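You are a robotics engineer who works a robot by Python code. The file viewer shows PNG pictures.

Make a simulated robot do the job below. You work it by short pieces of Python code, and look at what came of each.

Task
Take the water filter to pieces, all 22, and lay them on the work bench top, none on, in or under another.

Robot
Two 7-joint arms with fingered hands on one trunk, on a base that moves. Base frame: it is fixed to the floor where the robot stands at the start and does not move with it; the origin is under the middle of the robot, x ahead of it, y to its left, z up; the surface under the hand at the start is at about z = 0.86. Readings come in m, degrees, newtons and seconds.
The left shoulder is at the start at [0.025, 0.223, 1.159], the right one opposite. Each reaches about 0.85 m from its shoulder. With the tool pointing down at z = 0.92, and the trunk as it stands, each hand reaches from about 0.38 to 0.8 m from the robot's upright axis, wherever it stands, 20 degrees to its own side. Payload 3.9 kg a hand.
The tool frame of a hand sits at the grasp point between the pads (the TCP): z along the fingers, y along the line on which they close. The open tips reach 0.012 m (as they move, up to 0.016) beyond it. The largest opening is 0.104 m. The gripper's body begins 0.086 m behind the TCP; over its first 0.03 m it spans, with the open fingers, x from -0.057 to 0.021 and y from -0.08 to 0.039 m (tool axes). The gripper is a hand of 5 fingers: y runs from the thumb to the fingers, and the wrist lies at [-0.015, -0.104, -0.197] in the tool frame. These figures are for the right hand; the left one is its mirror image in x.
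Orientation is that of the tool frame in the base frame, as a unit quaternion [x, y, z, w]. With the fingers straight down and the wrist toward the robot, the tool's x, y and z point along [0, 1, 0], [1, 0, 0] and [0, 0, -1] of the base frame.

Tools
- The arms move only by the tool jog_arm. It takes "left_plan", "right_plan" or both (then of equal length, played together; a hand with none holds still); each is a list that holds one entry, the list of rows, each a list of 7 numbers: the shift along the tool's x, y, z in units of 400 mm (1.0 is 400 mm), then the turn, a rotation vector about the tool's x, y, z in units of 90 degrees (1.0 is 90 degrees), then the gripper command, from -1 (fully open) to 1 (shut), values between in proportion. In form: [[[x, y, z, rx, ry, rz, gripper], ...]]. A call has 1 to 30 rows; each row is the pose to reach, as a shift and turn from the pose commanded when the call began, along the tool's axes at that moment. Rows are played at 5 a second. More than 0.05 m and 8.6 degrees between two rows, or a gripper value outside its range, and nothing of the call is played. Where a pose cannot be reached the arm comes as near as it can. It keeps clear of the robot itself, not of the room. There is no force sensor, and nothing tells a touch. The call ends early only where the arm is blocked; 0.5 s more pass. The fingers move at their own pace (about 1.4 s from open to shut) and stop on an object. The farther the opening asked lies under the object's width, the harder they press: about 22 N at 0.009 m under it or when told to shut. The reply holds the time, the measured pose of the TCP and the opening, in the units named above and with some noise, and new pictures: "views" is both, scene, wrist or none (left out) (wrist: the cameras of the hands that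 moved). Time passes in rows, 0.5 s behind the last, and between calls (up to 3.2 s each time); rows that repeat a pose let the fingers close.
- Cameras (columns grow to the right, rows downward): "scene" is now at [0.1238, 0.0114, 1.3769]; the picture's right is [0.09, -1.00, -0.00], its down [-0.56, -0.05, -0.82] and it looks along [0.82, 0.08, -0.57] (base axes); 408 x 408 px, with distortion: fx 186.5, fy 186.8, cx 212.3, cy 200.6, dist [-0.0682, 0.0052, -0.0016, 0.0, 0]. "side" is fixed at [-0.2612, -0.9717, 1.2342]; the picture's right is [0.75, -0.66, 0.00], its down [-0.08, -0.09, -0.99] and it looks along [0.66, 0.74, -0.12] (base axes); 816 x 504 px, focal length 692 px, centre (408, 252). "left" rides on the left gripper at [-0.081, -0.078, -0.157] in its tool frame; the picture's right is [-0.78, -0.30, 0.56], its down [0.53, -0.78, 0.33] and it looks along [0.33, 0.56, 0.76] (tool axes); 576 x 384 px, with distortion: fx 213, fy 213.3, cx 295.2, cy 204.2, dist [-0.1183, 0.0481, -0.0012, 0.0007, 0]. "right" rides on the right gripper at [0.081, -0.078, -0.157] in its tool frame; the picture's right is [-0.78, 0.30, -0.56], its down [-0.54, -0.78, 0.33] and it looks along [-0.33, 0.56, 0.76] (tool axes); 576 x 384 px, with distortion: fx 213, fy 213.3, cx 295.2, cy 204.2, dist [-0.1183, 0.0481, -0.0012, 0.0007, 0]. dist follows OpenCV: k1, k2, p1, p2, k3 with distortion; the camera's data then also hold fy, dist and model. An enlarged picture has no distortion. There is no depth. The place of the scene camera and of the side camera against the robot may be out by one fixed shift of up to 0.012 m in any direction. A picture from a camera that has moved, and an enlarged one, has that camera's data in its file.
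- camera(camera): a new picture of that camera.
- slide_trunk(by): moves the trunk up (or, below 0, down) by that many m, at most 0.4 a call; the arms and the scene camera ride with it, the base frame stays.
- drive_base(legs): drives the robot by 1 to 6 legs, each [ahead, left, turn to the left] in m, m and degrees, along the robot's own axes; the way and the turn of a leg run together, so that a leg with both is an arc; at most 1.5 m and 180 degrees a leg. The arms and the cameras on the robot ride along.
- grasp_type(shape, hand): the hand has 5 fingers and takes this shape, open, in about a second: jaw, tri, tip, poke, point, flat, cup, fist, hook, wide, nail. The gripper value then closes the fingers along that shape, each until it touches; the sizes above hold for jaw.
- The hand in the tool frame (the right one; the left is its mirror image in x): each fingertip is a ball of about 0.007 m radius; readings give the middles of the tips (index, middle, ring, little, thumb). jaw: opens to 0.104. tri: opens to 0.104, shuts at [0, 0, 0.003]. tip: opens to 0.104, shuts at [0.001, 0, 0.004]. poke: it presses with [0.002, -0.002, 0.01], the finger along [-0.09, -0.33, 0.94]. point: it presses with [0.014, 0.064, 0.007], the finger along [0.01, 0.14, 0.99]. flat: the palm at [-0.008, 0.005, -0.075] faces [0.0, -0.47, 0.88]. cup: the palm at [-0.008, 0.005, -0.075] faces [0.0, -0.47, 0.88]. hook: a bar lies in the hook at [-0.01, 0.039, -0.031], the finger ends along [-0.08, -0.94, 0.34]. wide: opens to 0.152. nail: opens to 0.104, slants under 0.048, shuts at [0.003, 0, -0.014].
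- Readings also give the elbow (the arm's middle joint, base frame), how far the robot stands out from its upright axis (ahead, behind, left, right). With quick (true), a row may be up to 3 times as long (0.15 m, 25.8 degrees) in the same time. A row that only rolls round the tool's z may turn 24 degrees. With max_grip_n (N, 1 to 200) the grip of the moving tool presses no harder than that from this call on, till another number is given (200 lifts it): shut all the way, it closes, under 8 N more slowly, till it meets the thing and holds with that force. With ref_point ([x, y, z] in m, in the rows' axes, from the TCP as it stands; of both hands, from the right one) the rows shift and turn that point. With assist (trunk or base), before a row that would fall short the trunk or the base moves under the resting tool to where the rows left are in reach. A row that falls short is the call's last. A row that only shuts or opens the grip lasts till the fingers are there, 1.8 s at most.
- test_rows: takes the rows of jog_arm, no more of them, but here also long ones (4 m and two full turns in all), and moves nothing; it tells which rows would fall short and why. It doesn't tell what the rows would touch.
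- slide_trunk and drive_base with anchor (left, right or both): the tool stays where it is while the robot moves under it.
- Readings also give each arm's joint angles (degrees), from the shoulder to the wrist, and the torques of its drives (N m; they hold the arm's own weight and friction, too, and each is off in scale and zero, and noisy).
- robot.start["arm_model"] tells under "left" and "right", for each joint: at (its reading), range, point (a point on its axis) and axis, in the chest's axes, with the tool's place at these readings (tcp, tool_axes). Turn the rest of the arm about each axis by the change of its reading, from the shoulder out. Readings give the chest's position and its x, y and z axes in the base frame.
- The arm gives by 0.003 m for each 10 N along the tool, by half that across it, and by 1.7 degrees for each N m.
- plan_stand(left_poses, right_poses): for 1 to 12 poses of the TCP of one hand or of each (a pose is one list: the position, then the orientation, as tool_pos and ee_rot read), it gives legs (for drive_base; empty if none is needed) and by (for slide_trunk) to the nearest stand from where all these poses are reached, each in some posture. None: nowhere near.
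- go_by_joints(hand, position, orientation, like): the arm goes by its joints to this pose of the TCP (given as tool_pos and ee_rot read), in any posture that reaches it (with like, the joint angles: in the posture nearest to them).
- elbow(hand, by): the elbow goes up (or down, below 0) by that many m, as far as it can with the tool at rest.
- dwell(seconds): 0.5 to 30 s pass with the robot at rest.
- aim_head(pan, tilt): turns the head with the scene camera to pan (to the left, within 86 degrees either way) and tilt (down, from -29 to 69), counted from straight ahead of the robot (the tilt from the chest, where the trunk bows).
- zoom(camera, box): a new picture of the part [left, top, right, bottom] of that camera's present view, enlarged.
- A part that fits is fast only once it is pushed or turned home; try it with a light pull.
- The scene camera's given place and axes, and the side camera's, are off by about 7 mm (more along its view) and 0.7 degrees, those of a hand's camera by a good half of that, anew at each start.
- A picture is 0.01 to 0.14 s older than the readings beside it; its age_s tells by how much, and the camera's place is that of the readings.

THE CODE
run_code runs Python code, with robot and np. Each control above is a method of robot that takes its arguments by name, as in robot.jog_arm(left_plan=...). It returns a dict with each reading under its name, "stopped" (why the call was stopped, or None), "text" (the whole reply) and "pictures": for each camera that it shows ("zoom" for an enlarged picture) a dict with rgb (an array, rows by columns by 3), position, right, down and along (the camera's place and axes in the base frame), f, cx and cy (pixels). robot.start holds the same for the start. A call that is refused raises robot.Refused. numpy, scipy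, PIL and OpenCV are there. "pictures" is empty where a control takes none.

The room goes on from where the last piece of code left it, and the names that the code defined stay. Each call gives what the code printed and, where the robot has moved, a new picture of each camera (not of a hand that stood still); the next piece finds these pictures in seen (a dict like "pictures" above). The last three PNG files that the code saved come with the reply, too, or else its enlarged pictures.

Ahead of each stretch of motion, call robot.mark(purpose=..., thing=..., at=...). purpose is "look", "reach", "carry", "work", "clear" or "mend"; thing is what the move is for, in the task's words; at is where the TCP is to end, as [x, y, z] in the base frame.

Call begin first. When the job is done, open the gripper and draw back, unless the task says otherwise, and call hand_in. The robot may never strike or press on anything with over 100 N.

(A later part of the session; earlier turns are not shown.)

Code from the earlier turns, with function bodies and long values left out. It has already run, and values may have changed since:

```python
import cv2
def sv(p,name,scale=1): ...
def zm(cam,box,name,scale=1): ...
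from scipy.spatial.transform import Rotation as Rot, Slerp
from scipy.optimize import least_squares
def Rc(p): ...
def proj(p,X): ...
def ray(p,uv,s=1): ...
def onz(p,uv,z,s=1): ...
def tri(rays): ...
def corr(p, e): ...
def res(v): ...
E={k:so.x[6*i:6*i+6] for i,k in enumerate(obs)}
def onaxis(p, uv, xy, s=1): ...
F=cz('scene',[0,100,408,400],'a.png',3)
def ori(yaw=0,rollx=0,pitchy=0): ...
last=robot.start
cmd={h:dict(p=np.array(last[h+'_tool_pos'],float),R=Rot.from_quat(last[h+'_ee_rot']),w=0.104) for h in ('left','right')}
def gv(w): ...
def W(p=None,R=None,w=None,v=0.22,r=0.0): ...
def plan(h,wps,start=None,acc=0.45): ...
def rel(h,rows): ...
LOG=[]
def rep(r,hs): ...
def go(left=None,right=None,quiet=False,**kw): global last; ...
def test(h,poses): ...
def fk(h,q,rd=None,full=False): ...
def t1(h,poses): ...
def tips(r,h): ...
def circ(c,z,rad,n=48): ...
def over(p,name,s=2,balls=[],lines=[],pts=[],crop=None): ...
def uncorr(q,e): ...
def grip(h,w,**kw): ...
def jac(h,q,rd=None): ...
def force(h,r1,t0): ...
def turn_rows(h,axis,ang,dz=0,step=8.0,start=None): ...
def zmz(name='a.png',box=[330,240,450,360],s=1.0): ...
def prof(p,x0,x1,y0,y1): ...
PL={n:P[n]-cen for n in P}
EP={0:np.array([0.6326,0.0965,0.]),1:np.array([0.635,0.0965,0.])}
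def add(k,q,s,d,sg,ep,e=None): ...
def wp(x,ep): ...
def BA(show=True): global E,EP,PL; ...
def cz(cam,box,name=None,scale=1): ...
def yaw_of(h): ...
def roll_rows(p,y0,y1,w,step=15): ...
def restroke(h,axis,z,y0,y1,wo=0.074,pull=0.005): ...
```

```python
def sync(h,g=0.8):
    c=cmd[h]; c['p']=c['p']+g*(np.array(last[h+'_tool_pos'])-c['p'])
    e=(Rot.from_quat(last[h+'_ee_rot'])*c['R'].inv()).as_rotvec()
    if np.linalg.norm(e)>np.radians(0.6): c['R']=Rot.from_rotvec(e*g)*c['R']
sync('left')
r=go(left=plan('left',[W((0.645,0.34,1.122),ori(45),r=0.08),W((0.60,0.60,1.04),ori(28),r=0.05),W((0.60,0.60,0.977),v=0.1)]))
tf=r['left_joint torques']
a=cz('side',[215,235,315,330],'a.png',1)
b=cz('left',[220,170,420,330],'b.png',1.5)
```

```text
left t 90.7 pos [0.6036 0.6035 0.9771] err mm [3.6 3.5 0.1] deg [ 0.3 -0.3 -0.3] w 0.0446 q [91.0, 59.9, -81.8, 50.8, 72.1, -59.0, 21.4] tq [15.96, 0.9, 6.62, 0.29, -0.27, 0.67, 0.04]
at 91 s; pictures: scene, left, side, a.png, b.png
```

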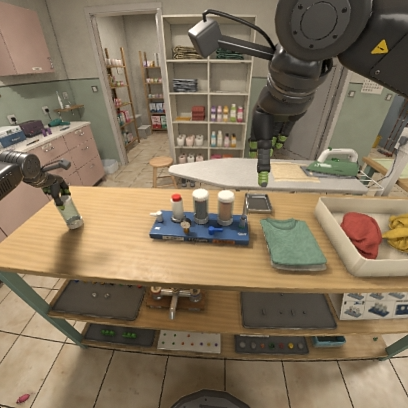

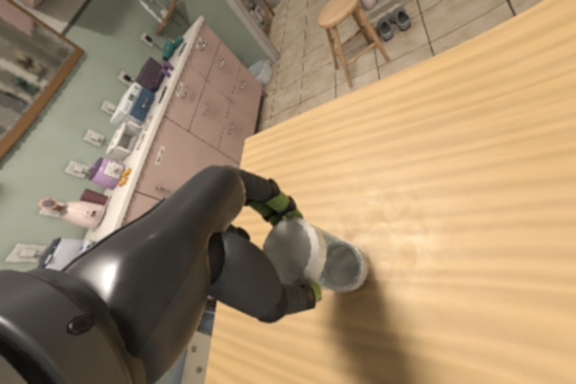

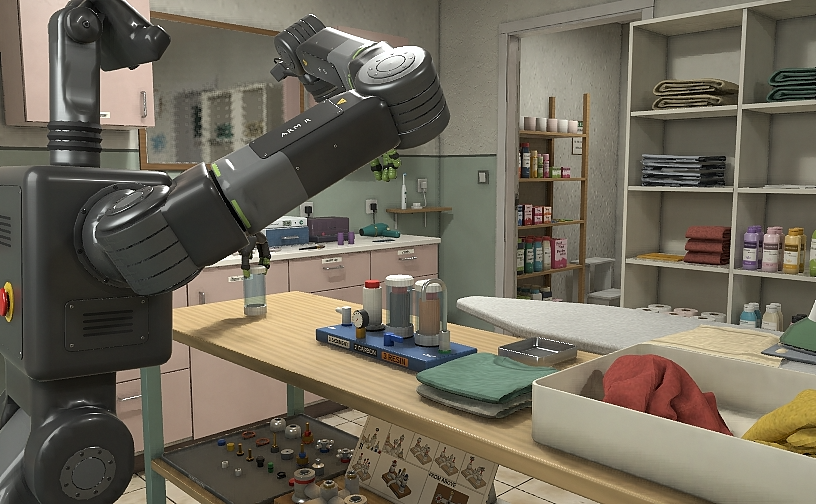

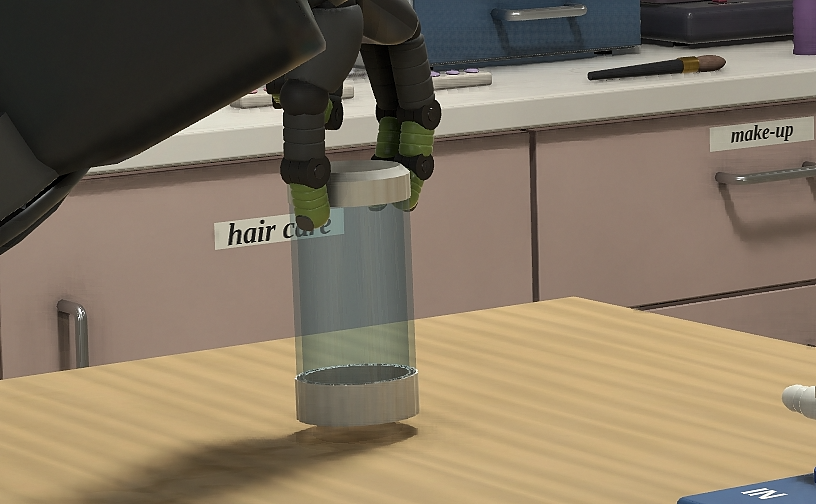

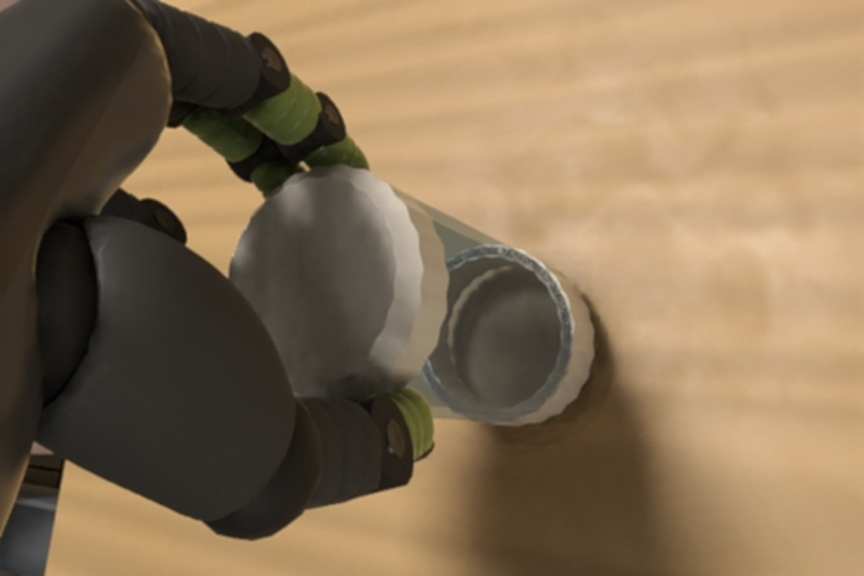

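```python
r=go(left=plan('left',[W((0.60,0.60,0.9685),v=0.03)])); print(force('left',r,tf))
a=cz('side',[235,280,285,325],'a.png',1)
```

```text
left t 91.9 pos [0.602  0.6031 0.969 ] err mm [2.  3.1 0.5] deg [ 0.2 -0.3 -0.4] w 0.0444 q [89.9, 60.1, -81.7, 51.1, 72.1, -58.1, 21.8] tq [16.22, 0.94, 6.06, 0.06, -0.23, 0.69, -0.01]
[ 0.3  0.2 -0.7]
at 92 s; pictures: scene, left, side, a.png
```

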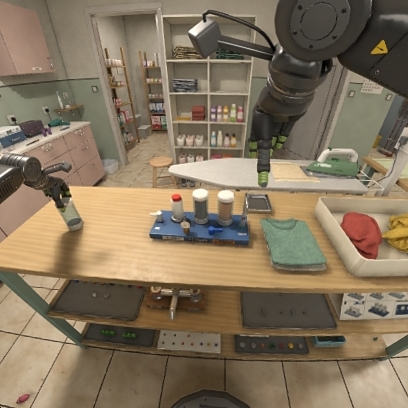

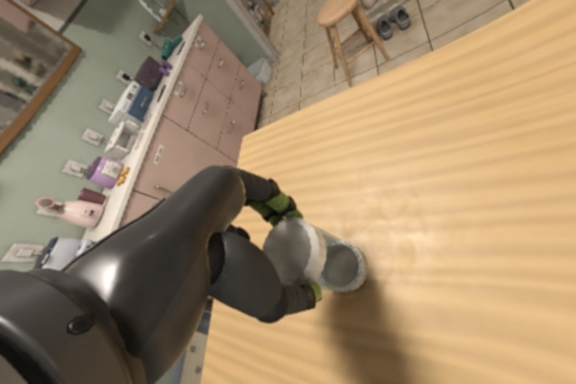

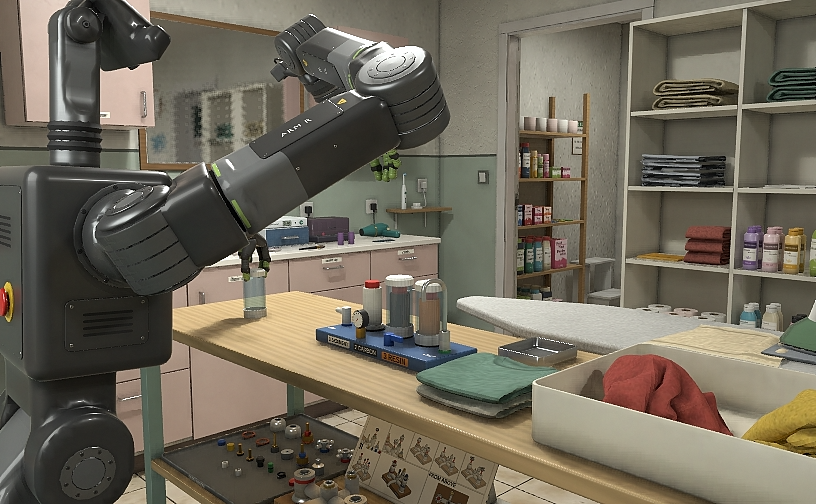

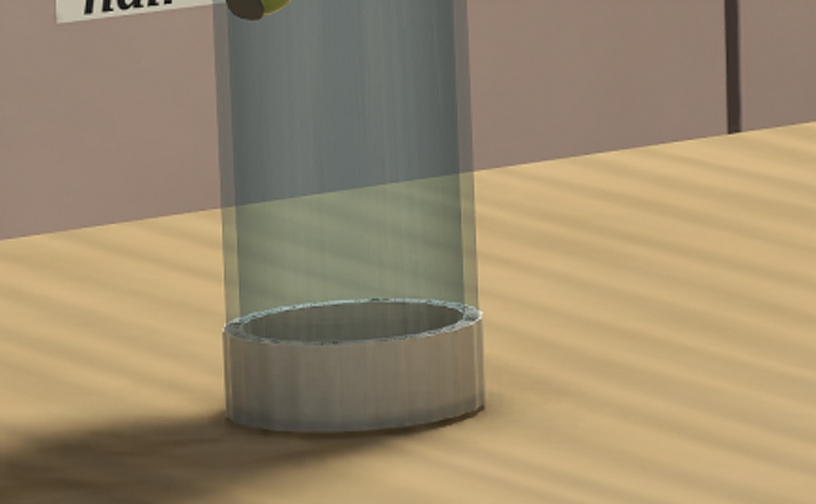

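```python
ZT=0.859
def t2(h,p,y0,y1):
    ys=np.arange(y0,y1+(1 if y1>y0 else -1),10 if y1>y0 else -10)
    s=t1(h,[((p[0],p[1],1.06),ori(y0))]+[(p,ori(y)) for y in ys])
    import re
    m=re.search(r'row (\d+)',s); return ('ok',y1) if not m else (int(ys[max(0,int(m.group(1))-2)]),s[30:190])
for h,p in (('left',(0.656,0.097,1.003)),('left',(0.655,0.007,1.003)),('right',(0.656,0.097,1.003)),('right',(0.655,0.007,1.003))):
    print(h,p,t2(h,p,0,120),t2(h,p,0,-120),sep='\n  ')
print(onz(F,(625,1083),0.3,3),onz(F,(625,1083),0.2,3),onz(F,(625,990),0.15,3))
```

```text
left
  (0.656, 0.097, 1.003)
  (80, 'w 10, 11, 12, 13, 14 (row 10: the arm is stretched; short by 0.001 m and 3.0 degrees; no clear posture reaches the last pose from here; it does with the base 0.')
  (-90, 'w 11, 12, 13, 14 (row 11: the arm is stretched; short by 0.002 m and 7.0 degrees; no clear posture reaches the last pose from here; it does with the base 0.1 m ')
left
  (0.655, 0.007, 1.003)
  (60, 'w 8, 9, 10, 11, 12, 13, 14 (row 8: the arm would meet the other arm; short by 0.0 m and 10.0 degrees; no clear posture reaches the last pose from here; it does ')
  (-90, 'w 11, 12, 13, 14 (row 11: the arm is stretched; short by 0.002 m and 11.0 degrees; no clear posture reaches the last pose from here; it does with the base 0.2 m')
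right
  (0.656, 0.097, 1.003)
  (40, 'ow 6, 7, 8, 9, 10, 11, 12, 13, 14 (row 6: joint 7 at its end (1 is at the shoulder); short by 0.001 m and 3.0 degrees; no clear posture reaches the last pose fr')
  (-30, 'ow 5, 6, 7, 8, 9, 10, 11, 12, 13, 14 (row 5: joint 2 at its end (1 is at the shoulder); short by 0.001 m and 10.0 degrees; no clear posture reaches the last pos')
right
  (0.655, 0.007, 1.003)
  (50, 'ow 7, 8, 9, 10, 11, 12, 13, 14 (row 7: joint 7 at its end (1 is at the shoulder); short by 0.0 m and 13.0 degrees; no clear posture reaches the last pose from h')
  (-60, 'ow 8, 9, 10, 11, 12, 13, 14 (row 8: joint 2 at its end (1 is at the shoulder); short by 0.001 m and 8.0 degrees; no clear posture reaches the last pose from her')
[0.2534 0.042  0.3   ] [0.2667 0.0452 0.2   ] [0.4007 0.063  0.15  ]
at 92 s; pictures: scene, side
```

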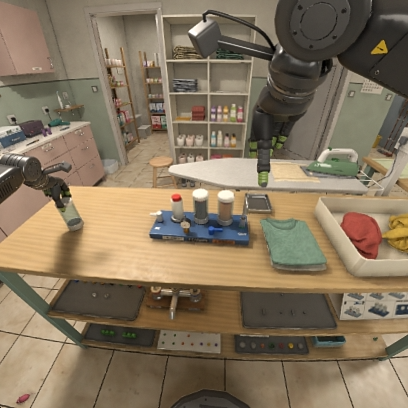

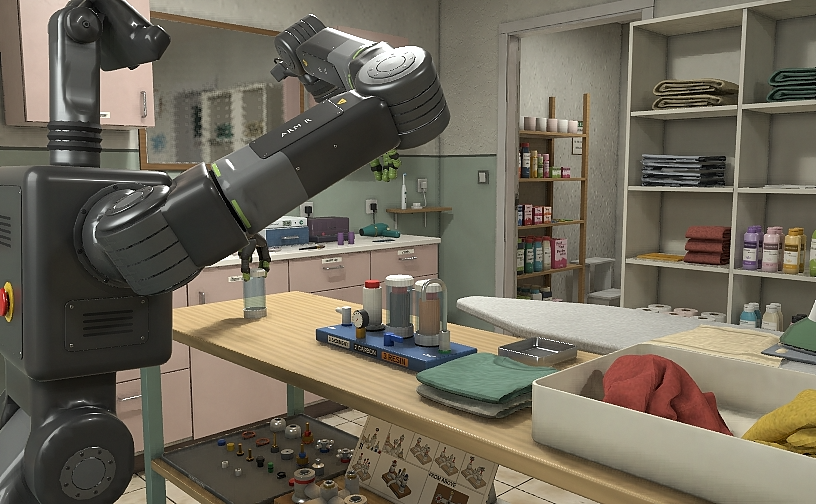

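```python
robot.mark(purpose='clear',thing='sediment housing',at=[0.60,0.60,1.02])
c=cmd['left']; go(left=[(c['p'],c['R'],0.08)]*3,quiet=True)
robot.mark(purpose='reach',thing='carbon housing',at=[0.656,0.097,1.003])
r=go(left=plan('left',[W((0.60,0.60,1.055),r=0.03),W((0.645,0.30,1.075),ori(-35),r=0.08),W((0.656,0.097,1.065),ori(-83),r=0.015),W((0.656,0.097,1.045),v=0.1)]))
def ortho(p,z,x0,x1,y0,y1,res=0.0005):
    xs=np.arange(x1,x0,-res); ys=np.arange(y1,y0,-res); Y,X=np.meshgrid(ys,xs)
    uv=proj(p,np.c_[X.ravel(),Y.ravel(),np.full(X.size,z)]).reshape(*X.shape,2).astype(np.float32)-0.5
    return cv2.remap(np.asarray(p['rgb']).astype(np.uint8),uv[...,0],uv[...,1],cv2.INTER_CUBIC)
def model_lines(ep):
    L=[np.array([wp(PL[n],ep) for n in ('FL','FR','BR','BL','FL')])]
    for n in ('c1','c2','c3'): L+=[circ(wp(PL[n],ep),1.0125,0.029),circ(wp(PL[n],ep),0.8955,0.029)]
    L+=[circ(wp(PL['lev'],ep),0.9156,0.0105),circ(wp(PL['inl'],ep),0.933,0.0102),circ(wp(PL['sp'],ep),0.9324,0.0104)]
    return L
EP[2]=np.array([0.635,0.0967,-0.003])
Q1=cz('left',[170,90,470,340]); over(Q1,'a.png',2,tips(r,'left')[[0,1,4]],model_lines(2))
Q2=cz('side',[308,262,484,378]); over(Q2,'b.png',1.5,[],model_lines(2))
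Q3=cz('scene',[142,160,260,278]); over(Q3,'c.png',3,[],model_lines(2),crop=(0,250,1224,920))
```

```text
left t 98.3 pos [0.654  0.1159 1.0662] err mm [-2.  18.9 21.2] deg [ 0.  -0.3  4.3] w 0.0804 q [100.0, 4.8, -65.0, 11.2, 101.4, -89.5, -69.8] tq [22.43, -0.21, 2.35, 2.22, 0.73, 0.18, 0.07]
at 98 s; pictures: scene, left, side, a.png, b.png, c.png
```

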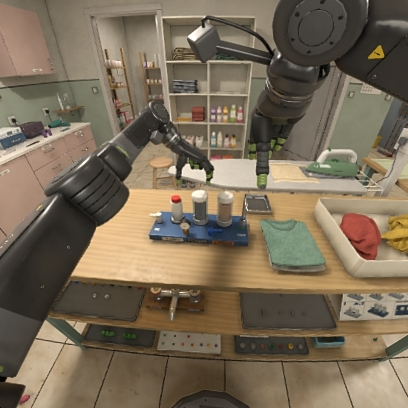

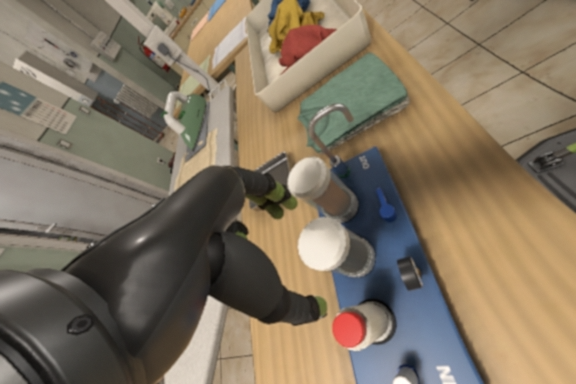

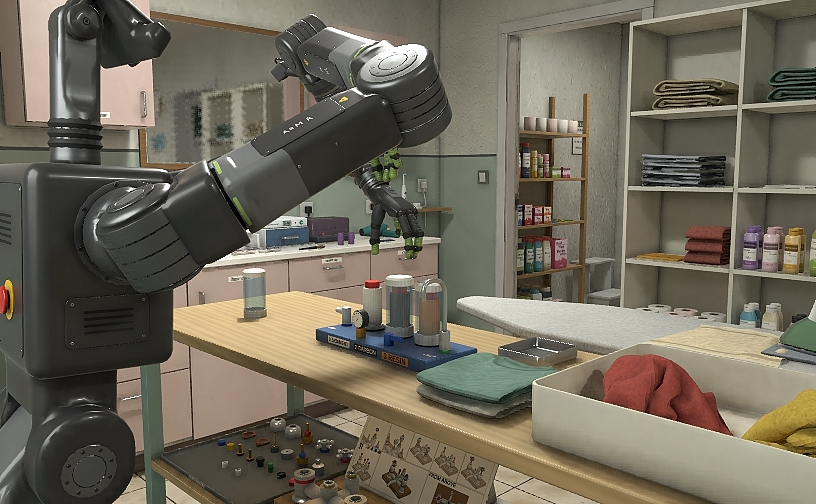

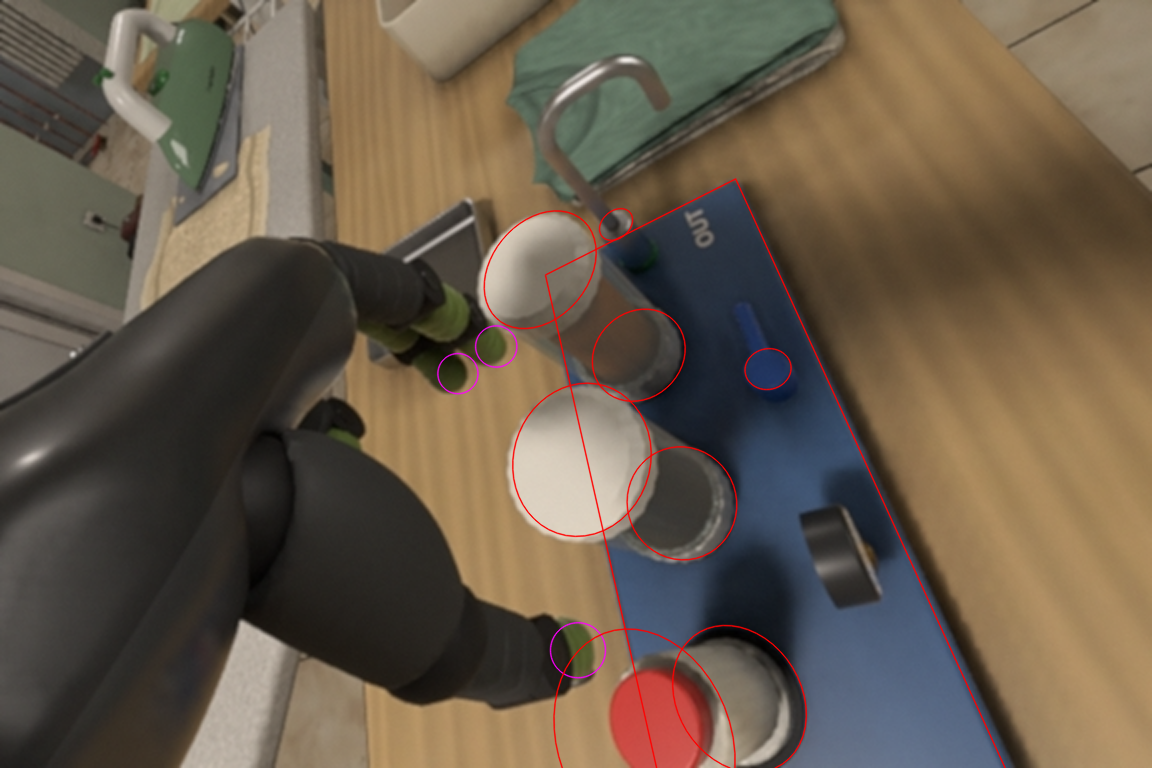

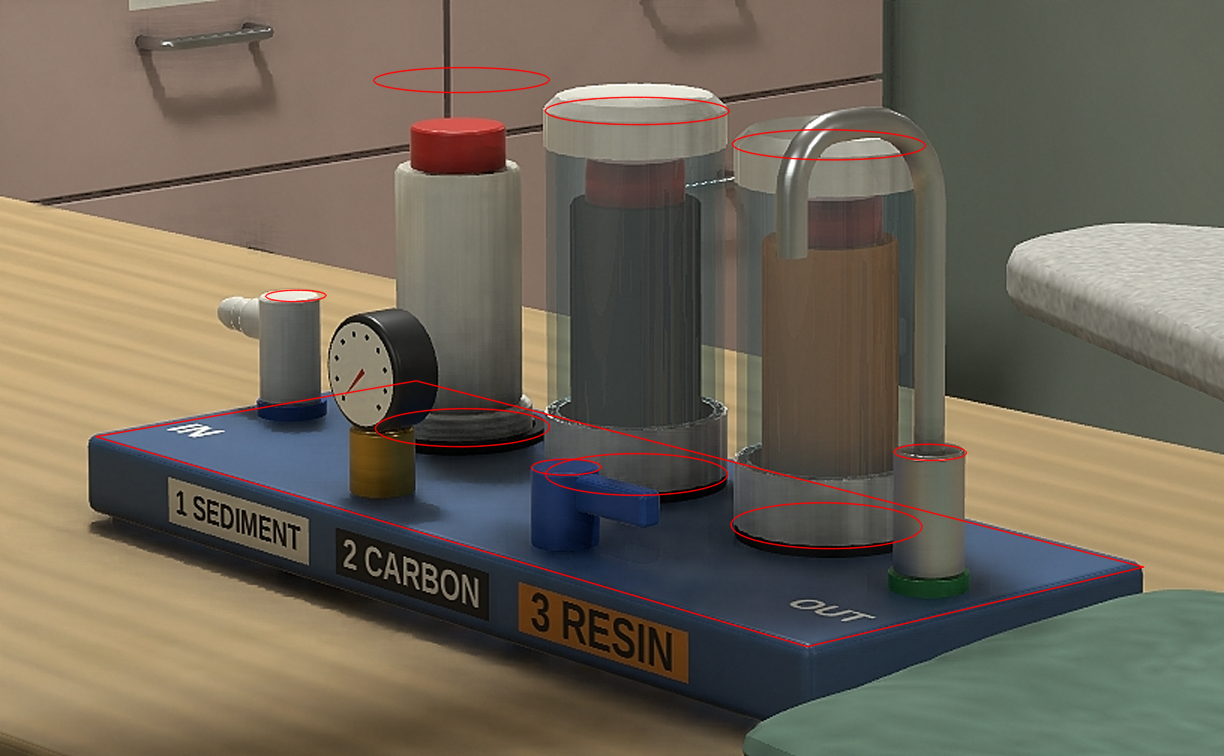

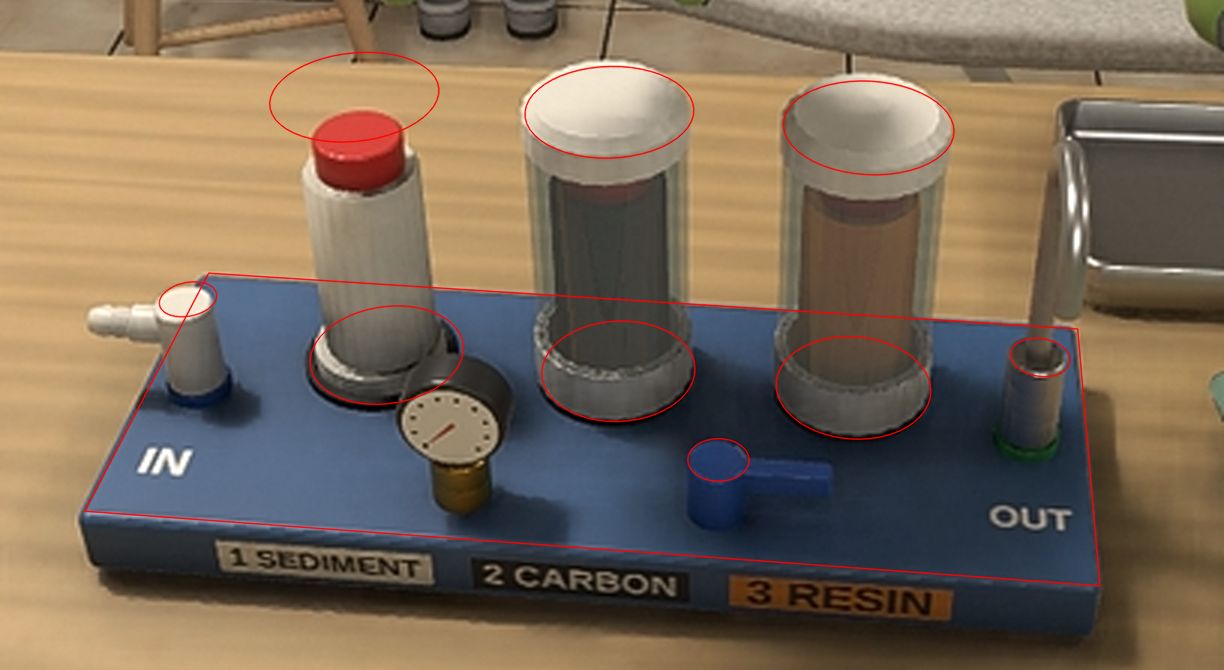

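```python
print(LOG[-1][:300]); print(LOG[-1][-500:]); print([k for k in last.keys()])
add('D',Q2,1.5,dict(inl=(290,295),lev=(565,467),c2=(636,95),FL=(90,437),FR=(807,646),BR=(1142,565),IN=(194,431),OUT=(829,611),sp=(929,451),gf=(361,373)).items(),1.5,2)
add('S',Q3,3,{k:(u,v+250) for k,(u,v) in dict(inl=(185,301),lev=(715,459),c2=(606,97),c3=(867,111),IN=(164,462),OUT=(1030,518),FL=(81,512),FR=(1098,585),gf=(451,427)).items()}.items(),2,2)
add('L',Q1,2,dict(c2=(571,463),OUT=(699,228),FR=(739,180),lev=(766,369),sp=(614,224)).items(),2.5,2)
so=BA()
```

```text
time_s: 98.3
left_tool_pos: [0.654, 0.1159, 1.0662]
left_ee_rot: [0.995, 0.098, 0.003, 0.0]
left_width: 0.0804
left_shape: tri
left_fingertips: [[-0.0092, 0.047, 0.0043], [0.0081, 0.047, 0.0045], [0.0253, -0.0071, -0.0562], [0.037, -0.0084, -0.061], [-0.0002, -0.0478, 0.003]]
left_joint angles: [100
: [123.9, 25.1, -77.7, 100.8, -93.4, 100.7, -105.2]
right_joint torques: [11.74, -0.38, 5.4, -2.39, -0.73, -0.2, 0.25]
right_elbow: [0.2826, -0.3429, 1.3223]
left joints allow a turn about the tool's z of: [0.0, 0.0]
trunk travel left (down, up): [-0.273, 0.118]
robot x, y, heading: [0.001, -0.0004, 0.3]
stands out: [0.721, 0.379, 0.298, 0.411]
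chest position: [-0.0122, 0.0006, 1.1616]
chest axes: [[0.9987, 0.0, -0.0506], [0.0, 1.0, 0.0003], [0.0506, -0.0003, 0.9987]]
head pan, tilt: [5.3, 31.6]
['stopped', 'text', 'time_s', 'left_tool_pos', 'left_ee_rot', 'left_width', 'left_shape', 'left_fingertips', 'left_joint angles', 'left_joint torques', 'left_elbow', 'left hand out of reach, approached as far as the arm can', 'right_tool_pos', 'right_ee_rot', 'right_width', 'right_shape', 'right_fingertips', 'right_joint angles', 'right_joint torques', 'right_elbow', "left joints allow a turn about the tool's z of", 'trunk travel left (down, up)', 'robot x, y, heading', 'stands out', 'chest position', 'chest axes', 'head pan, tilt', 'pictures']
69.16183379884036 {'S': array([ 0.0016,  0.0163, -0.0022, -0.0025,  0.0068, -0.0102]), 'R': array([ 0.0024, -0.0006,  0.0035, -0.0032, -0.0036, -0.004 ]), 'L': array([-0.0024, -0.0022,  0.0114,  0.0061,  0.0096,  0.0022]), 'D': array([-0.0023,  0.0096, -0.0007,  0.0057, -0.0018, -0.003 ])} {0: array([ 0.6354,  0.0971, -0.0017]), 1: array([ 0.6375,  0.0967, -0.0162]), 2: array([0.6346, 0.0978, 0.0037])}
c1 [0.0208 0.0894 1.0174] [0.655  0.1873 1.0174]
c2 [ 0.0207 -0.0001  1.0174] [0.6553 0.0978 1.0174]
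c3 [ 0.0204 -0.0893  1.0174] [0.6553 0.0086 1.0174]
inl [-0.      0.1545  0.9332] [0.634  0.2523 0.9332]
lev [-0.0456 -0.0448  0.9156] [0.5891 0.0528 0.9156]
FL [-0.0678  0.1755  0.8906] [0.5662 0.2731 0.8906]
FR [-0.0678 -0.1757  0.8914] [ 0.5675 -0.0781  0.8914]
BL [0.0679 0.1756 0.8909] [0.7019 0.2737 0.8909]
BR [ 0.068  -0.1757  0.8915] [ 0.7032 -0.0777  0.8915]
IN [-0.0396  0.155   0.8919] [0.5944 0.2527 0.8919]
OUT [-0.0392 -0.1547  0.892 ] [ 0.596 -0.057  0.892]
gf [-0.0537  0.0446  0.9312] [0.5807 0.1422 0.9312]
sp [ 0.     -0.1544  0.9325] [ 0.6352 -0.0566  0.9325]
at 98 s; pictures: none, as the robot has not moved
```

```python
def go(left=None,right=None,quiet=False,**kw):
    global last
    pl={h:list(x) for h,x in (('left',left),('right',right)) if x}
    N=max(map(len,pl.values()))
    for x in pl.values(): x+= [x[-1]]*(N-len(x))
    for a in range(0,N,30):
        r=robot.jog_arm(**{h+'_plan':[rel(h,x[a:a+30])] for h,x in pl.items()},**kw); last=r
        for h,x in pl.items():
            p,R,w=x[a:a+30][-1]; cmd[h]=dict(p=np.array(p),R=R,w=w)
        LOG.append(r['text'])
        odd=[k for k in r if 'out of reach' in k or 'short' in k or 'block' in k]
        if r['stopped'] or odd:
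            rep(r,pl); print('STOPPED',r['stopped'],{k:r[k] for k in odd})
            for h in pl: sync(h,1.0)
            raise RuntimeError('stopped')
    if not quiet: rep(r,pl)
    return r
sync('left',1.0)
ax=wp(PL['c2'],2)[:2]
r=go(left=plan('left',[W((*ax,1.045),ori(-76),w=0.074,r=0.01),W((*ax,1.03),v=0.08)]))
sync('left')
r=go(left=plan('left',[W((*ax,1.003),ori(-76),v=0.06)]))
r=grip('left',0.0)
robot.mark(purpose='work',thing='carbon housing',at=[*ax,1.01])
r=go(left=roll_rows((*ax,1.003),-76,66,0.0)); print(r['left_fingertips'])
a=cz('side',[330,240,450,360],'a.png',1)
```

```text
left t 100.0 pos [0.6564 0.0987 1.0302] err mm [1.1 0.9 0.2] deg [ 0.1  0.5 -0.2] w 0.0766 q [94.0, 9.0, -64.8, 24.6, 99.7, -83.7, -61.0] tq [21.75, 0.62, 3.75, 2.1, 0.66, 0.26, 0.04]
left t 100.9 pos [0.6539 0.101  1.0002] err mm [-1.4  3.2 -2.8] deg [ 0.1  0.5 -0.2] w 0.0766 q [90.3, 11.2, -64.5, 29.5, 98.8, -81.3, -60.0] tq [21.58, 0.65, 4.44, 2.23, 0.63, 0.34, 0.03]
left t 103.9 pos [0.6542 0.1008 0.9998] err mm [-1.1  3.  -3.2] deg [ 0.   0.6 -0.2] w 0.0472 q [90.4, 10.9, -64.4, 28.8, 98.8, -81.4, -60.3] tq [24.18, 0.35, 5.45, 2.77, 1.03, 0.99, 0.03]
tips [[-0.0094, 0.0342, 0.0042], [0.009, 0.0359, 0.0047], [0.0249, -0.0069, -0.0642], [0.037, -0.0069, -0.0687], [-0.0004, -0.0302, 0.0029]]
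left t 107.0 pos [0.6559 0.0959 1.002 ] err mm [ 0.6 -1.9 -1. ] deg [ 0.  -0.4 -0.2] w 0.0462 q [94.9, -2.7, -84.0, 37.5, 49.7, -103.4, 100.0] tq [23.12, 3.0, 3.16, -1.46, -1.55, -2.13, -0.12]
[[-0.0094, 0.0342, 0.0042], [0.0087, 0.0349, 0.0035], [0.0243, -0.0051, -0.0658], [0.0373, -0.0056, -0.0713], [-0.0006, -0.0305, 0.0036]]
at 107 s; pictures: scene, left, side, a.png
```

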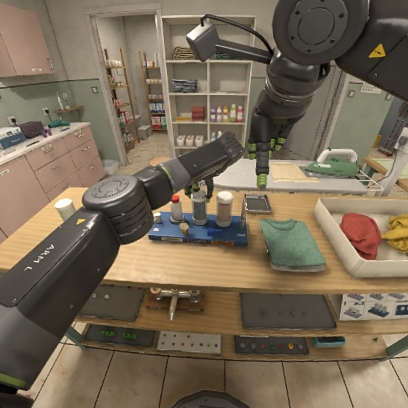

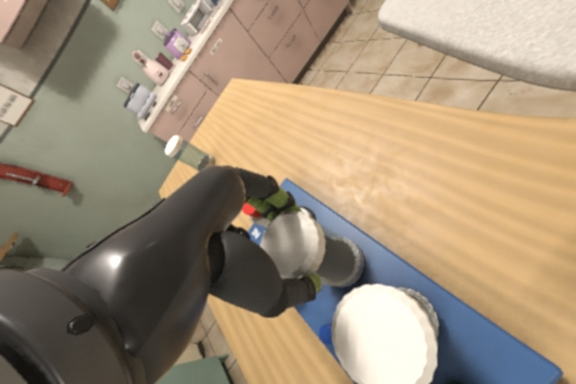

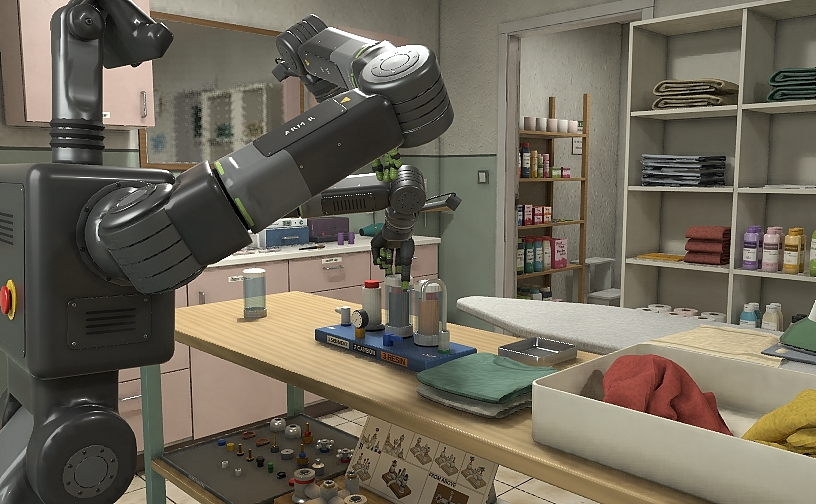

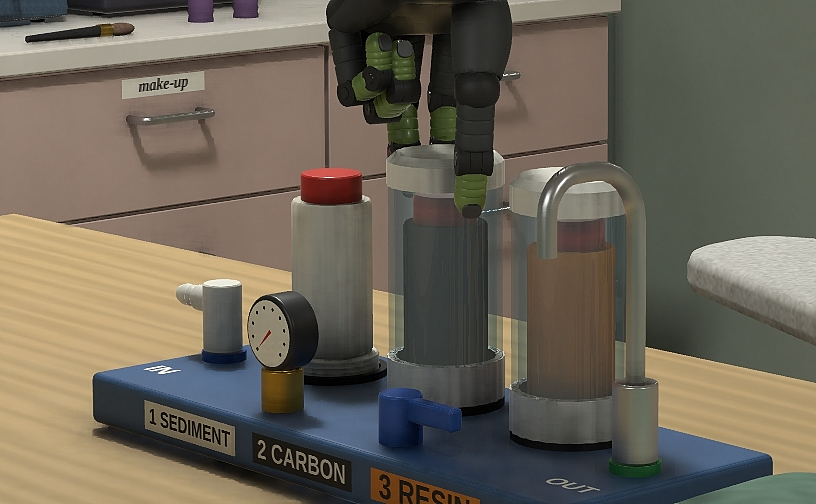

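```python
SB=[308,262,484,378]
REF=dict(Q2); REF.update({k:v for k,v in corr(uncorr(Q2,Q2['e']),E['D']).items() if k in('position','right','down','along')})
def gray(p):
    g=cv2.cvtColor(np.asarray(p['rgb']).astype(np.uint8),cv2.COLOR_RGB2GRAY).astype(np.float32)
    return np.log(cv2.GaussianBlur(g,(0,0),0.8)+12)
GREF=gray(REF)
def inv_wp(X,ep):
    e=EP[ep]; c,s_=np.cos(e[2]),np.sin(e[2]); d=X[:2]-e[:2]; return np.array([c*d[0]+s_*d[1],-s_*d[0]+c*d[1],X[2]])
def on_front(p,uv):
    o,d=ray(p,uv); e=EP[2]; n=np.array([np.cos(e[2]),np.sin(e[2]),0]); t=(np.dot(wp(np.array([-0.069,0,0]),2)-o,n))/np.dot(d,n); return o+t*d
PATCH=[]
for (u,v,hw,hh,kind) in [(194,431,32,12,'t'),(829,611,46,16,'t'),(205,512,30,22,'f'),(275,530,30,22,'f'),(370,560,32,24,'f'),(450,585,32,24,'f'),(560,620,38,26,'f'),(645,645,38,26,'f')]:
    u,v,hw,hh=[int(round(x/1.5)) for x in (u,v,hw,hh)]
    X=onz(REF,(u,v),0.892) if kind=='t' else on_front(REF,(u,v))
    PATCH.append((u,v,hw,hh,inv_wp(X,2)))
BP=EP[2].copy()
def track(verbose=True):
    global BP
    p=cz('side',SB); G=gray(p); ob=[]
    for u,v,hw,hh,X in PATCH:
        u0,v0=np.round(proj(REF,wp(X,BP))[0]).astype(int); m=22; mv=8
        T=GREF[v-hh:v+hh,u-hw:u+hw]; Sx=G[v0-hh-mv:v0+hh+mv,u0-hw-m:u0+hw+m]
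        if Sx.shape!=(2*hh+2*mv,2*hw+2*m): continue
        M=cv2.matchTemplate(Sx,T,cv2.TM_CCOEFF_NORMED); j,i=np.unravel_index(M.argmax(),M.shape)
        if M[j,i]<0.8 or not(0<j<M.shape[0]-1 and 0<i<M.shape[1]-1): continue
        H=np.array([[M[j,i+1]-2*M[j,i]+M[j,i-1],(M[j+1,i+1]+M[j-1,i-1]-M[j+1,i-1]-M[j-1,i+1])/4],[0,M[j+1,i]-2*M[j,i]+M[j-1,i]]]); H[1,0]=H[0,1]
        d=-np.linalg.solve(H,[(M[j,i+1]-M[j,i-1])/2,(M[j+1,i]-M[j-1,i])/2])
        ob.append((X,np.array([u0+i-m+d[0],v0+j-mv+d[1]])))
    if len(ob)<3: print('track: few patches',len(ob)); return BP
    so=least_squares(lambda e:np.concatenate([proj(REF,wp(X,e))[0]-uv for X,uv in ob]+[(e-BP)/np.array([.02,.02,.1])]),BP,x_scale=[.001,.001,.01],loss='soft_l1',f_scale=0.3)
    BP=so.x
    if verbose: print('base',BP,'n',len(ob),'rms',round(float(np.sqrt(np.mean(so.fun**2))),2))
    return BP
track(); track()
LC={1:np.array([0.0206,0.0894,0]),2:np.array([0.0206,0,0]),3:np.array([0.0206,-0.0894,0])}
print(wp(LC[2],BP))
Q1=cz('left',[170,90,470,340]); over(Q1,'a.png',2,tips(last,'left')[[0,1,4]],model_lines(BP))
```

```text
base [0.6338 0.0989 0.0064] n 8 rms 0.04
base [0.6338 0.0989 0.0064] n 8 rms 0.03
[0.6544 0.099  0.    ]
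at 107 s; pictures: a.png
```

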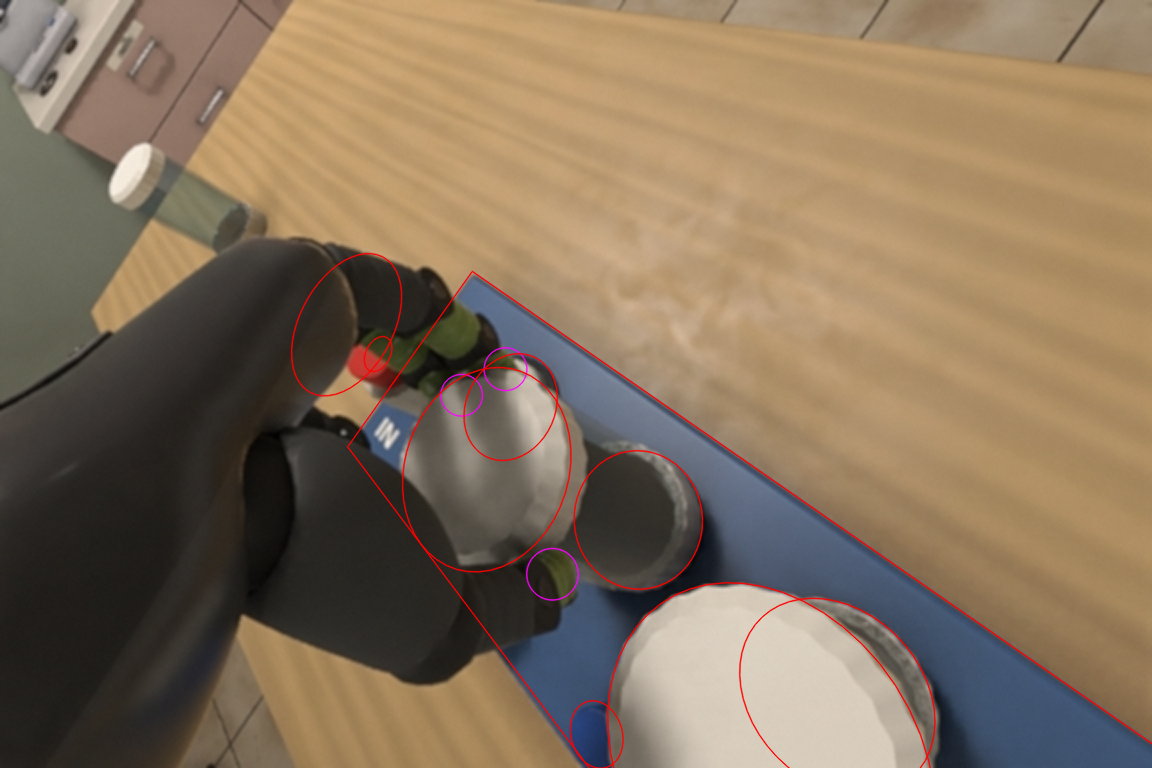

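```python
def stroke(h,col,z,y0,y1,wo=0.072,pull=0.0):
    ax=wp(LC[col],track(False))[:2]; tgt=np.array([*ax,z]); y=yaw_of(h); p=cmd[h]['p'].copy()
    r=go(**{h:[(p,ori(y),wo)]*2+roll_rows(p,y,y0,wo)},quiet=True)
    e=np.array(r[h+'_tool_pos'])-tgt
    rows=[(p,ori(y0),0.0)]
    if np.linalg.norm(e)>0.0012: p=p-e; rows=[(p,ori(y0),wo),(p,ori(y0),0.0)]
    r=go(**{h:rows},quiet=True); z0=r[h+'_tool_pos'][2]; e2=np.array(r[h+'_tool_pos'])-tgt
    r=go(**{h:roll_rows(p,y0,y1,0.0)+([(p+[0,0,pull],ori(y1),0.0)] if pull else [])},quiet=True)
    rise=r[h+'_tool_pos'][2]-z0
    print('t',r['time_s'],'e',np.round(e*1000,1),np.round(e2*1000,1),'end',np.round((np.array(r[h+'_tool_pos'])-tgt)*1000,1),'tq',r[h+'_joint torques'],'q',r[h+'_joint angles'],'base',track(False)); return rise
for i in range(3): stroke('left',2,1.003+0.001*i,-77,69)
a=cz('side',[330,240,450,360],'a.png',1)
```

```text
t 116.5 e [-0.1  0.9 -1.7] [ 0.2 -0.1  0. ] end [ 2.3 -0.5  1.3] tq [22.46, -0.25, 3.5, -0.01, -0.5, -1.36, -0.09] q [95.9, -5.2, -86.1, 32.1, 51.8, -103.1, 100.5] base [0.6338 0.0989 0.0064]
t 126.8 e [-1.5 -0.1 -1. ] [ 0.9 -0.1 -0.5] end [ 1.5 -0.7 -0.1] tq [22.49, 0.3, 3.79, -0.66, -0.94, -0.91, 0.0] q [96.5, -5.5, -87.9, 31.3, 53.8, -102.7, 100.5] base [0.6338 0.0989 0.0064]
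t 137.3 e [ 1.6  0.2 -0.6] [-0.8 -0.1 -1.6] end [ 1.6  0.5 -0.7] tq [20.61, -0.07, 3.26, -0.45, -0.22, -1.43, -0.2] q [96.3, -5.6, -89.7, 31.0, 55.4, -101.8, 100.7] base [0.6338 0.0989 0.0064]
at 137 s; pictures: scene, left, side, a.png
```

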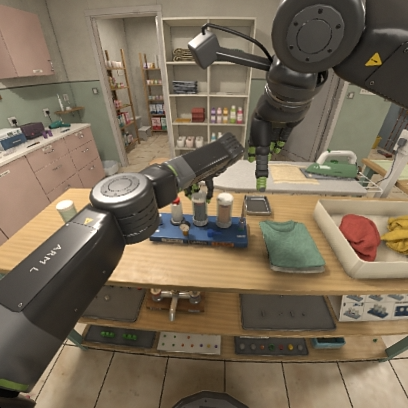

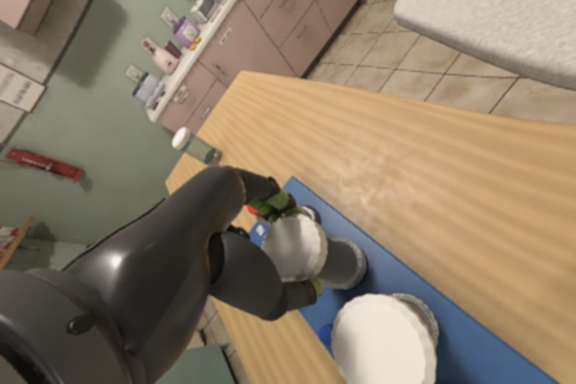

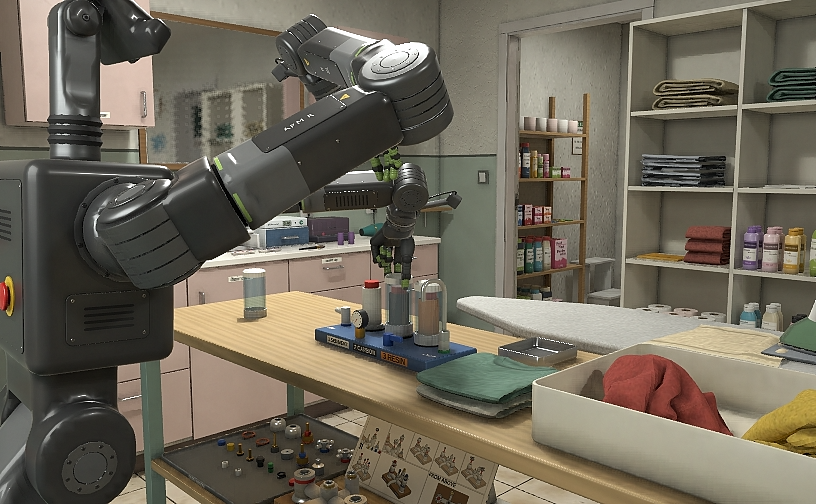

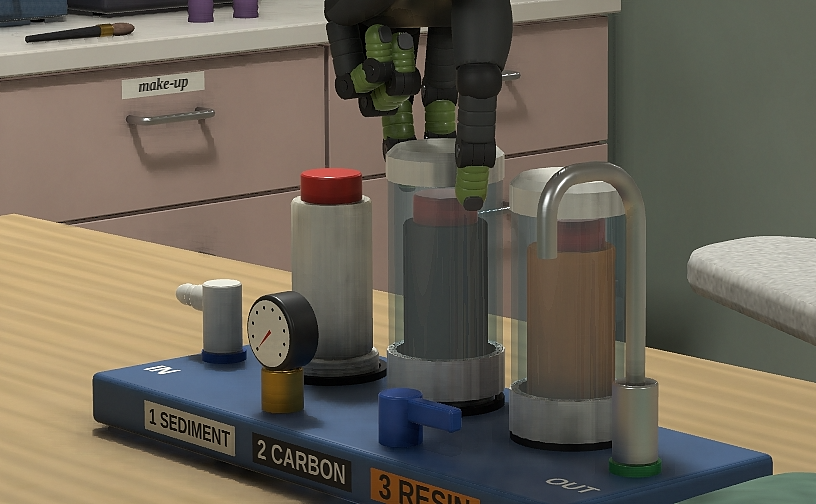

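```python
def stroke(h,col,z,y0,y1,wo=0.072,pull=0.0):
    ax=wp(LC[col],track(False))[:2]; tgt=np.array([*ax,z]); y=yaw_of(h); p=cmd[h]['p'].copy(); p[2]+=0.001
    r=go(**{h:[(p,ori(y),wo)]*2+roll_rows(p,y,y0,wo)},quiet=True)
    e=np.array(r[h+'_tool_pos'])-tgt
    rows=[(p,ori(y0),0.0)]
    if np.linalg.norm(e[:2])>0.002 or abs(e[2])>0.003: p=p-0.7*e; rows=[(p,ori(y0),wo),(p,ori(y0),0.0)]
    r=go(**{h:rows},quiet=True); z0=r[h+'_tool_pos'][2]; e2=np.array(r[h+'_tool_pos'])-tgt
    r=go(**{h:roll_rows(p,y0,y1,0.0)+([(p+[0,0,pull],ori(y1),0.0)] if pull else [])},quiet=True)
    rise=r[h+'_tool_pos'][2]-z0
    print('t',r['time_s'],'e',np.round(e*1000,1),np.round(e2*1000,1),'end',np.round((np.array(r[h+'_tool_pos'])-tgt)*1000,1),'tq',r[h+'_joint torques'],'q',r[h+'_joint angles'],'base',track(False)); return rise
for i in range(3): stroke('left',2,1.006+0.001*i,-77,69)
print(stroke('left',2,1.009,-77,45,pull=0.007)); print(last['left_fingertips'],last['chest position'])
a=cz('side',[330,240,450,360],'a.png',1)
b=cz('scene',[175,180,225,230],'b.png',1.5)
```

```text
t 146.0 e [-1.   0.3  0.5] [-0.4 -0.8 -0.5] end [ 1.7  0.4 -0.3] tq [20.02, -0.44, 3.34, -0.55, -0.07, -1.6, -0.28] q [96.7, -5.6, -89.8, 31.1, 55.7, -101.9, 100.7] base [0.6338 0.0989 0.0064]
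t 154.9 e [-0.2 -0.3  1.5] [-0.8 -0.  -0.5] end [ 1.8 -0.7  1. ] tq [20.65, 0.39, 3.31, -1.34, -0.41, -1.58, -0.21] q [97.1, -5.5, -92.2, 31.4, 58.0, -101.1, 101.3] base [0.6338 0.0989 0.0064]
t 164.6 e [ 0.4  0.5 -0.6] [-0.6 -0.9 -1.7] end [ 1.9 -1.2 -0.1] tq [21.83, -0.97, 3.61, -0.52, -0.25, -1.46, -0.1] q [97.9, -5.4, -94.3, 31.7, 60.3, -100.9, 101.7] base [0.6338 0.0989 0.0064]
t 175.0 e [-1.   0.8 -0.4] [-0.7 -0.  -1.6] end [-0.1 -0.2  7.3] tq [21.23, 0.0, 5.4, -1.73, -0.85, -0.07, 0.02] q [101.5, 7.5, -96.2, 55.3, 62.9, -92.0, 91.2] base [0.6338 0.0989 0.0063]
0.008899999999999908
[[-0.0095, 0.0309, 0.0039], [0.0089, 0.032, 0.0037], [0.0256, -0.005, -0.0658], [0.0373, -0.0065, -0.0714], [-0.0009, -0.0334, 0.0031]] [-0.014, -0.0006, 1.1629]
at 175 s; pictures: scene, left, side, a.png, b.png
```

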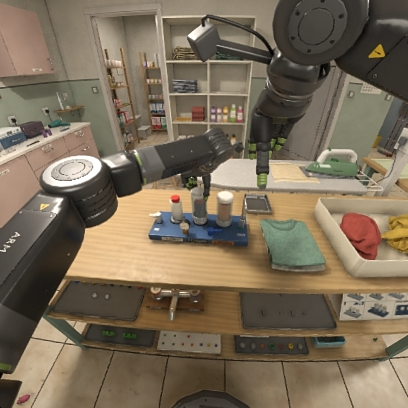

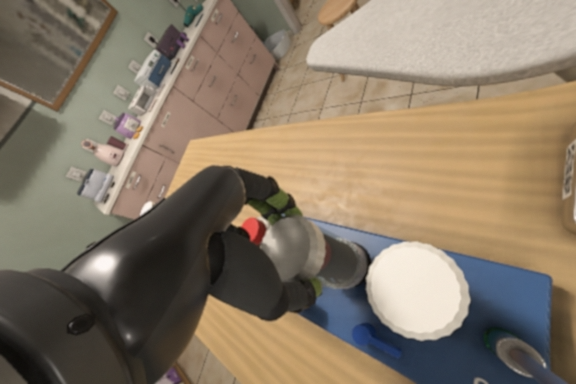

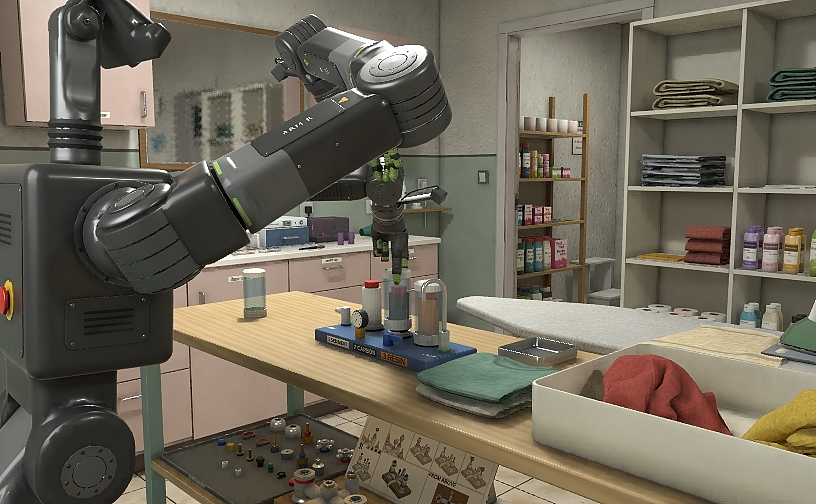

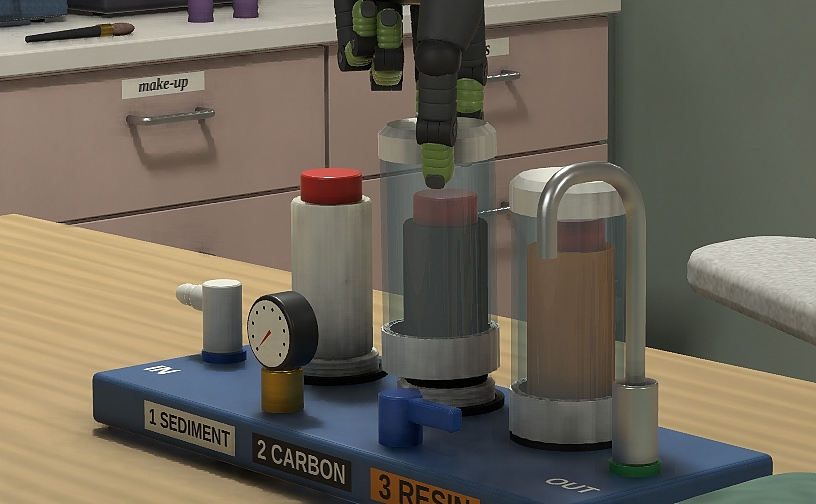

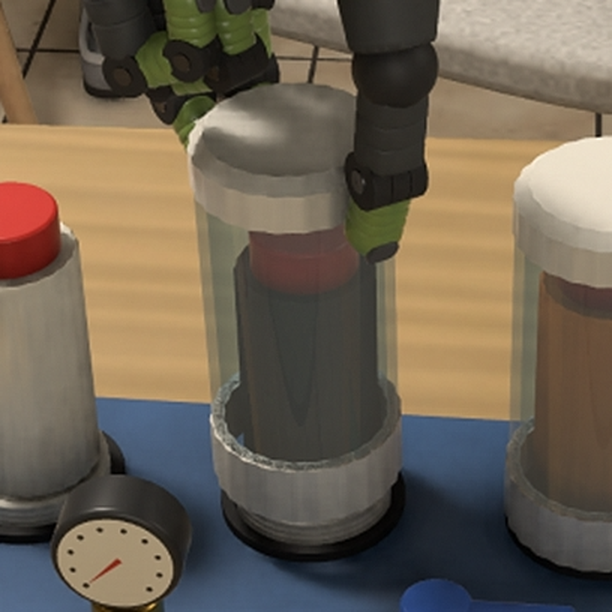

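```python
robot.mark(purpose='carry',thing='carbon housing',at=[0.645,0.51,0.965])
sync('left',0.6)
p=cmd['left']['p']+[0.002,-0.003,0]
r=go(left=plan('left',[W(p+[0,0,0.008],v=0.05),W((p[0],p[1],1.125),v=0.10)]))
a=cz('side',[330,225,450,345],'a.png',1)
print(onaxis(a,(446,205),wp(LC[2],BP)[:2]))
```

```text
left t 176.9 pos [0.6556 0.0944 1.1255] err mm [-1.1 -0.6  0.5] deg [ 0.   0.1 -0.3] w 0.0454 q [109.9, 2.6, -90.7, 44.0, 64.6, -98.2, 80.4] tq [20.93, 1.16, 4.5, -1.14, -0.88, 0.08, 0.08]
(0.0006, 1.023)
at 177 s; pictures: scene, left, side, a.png
```

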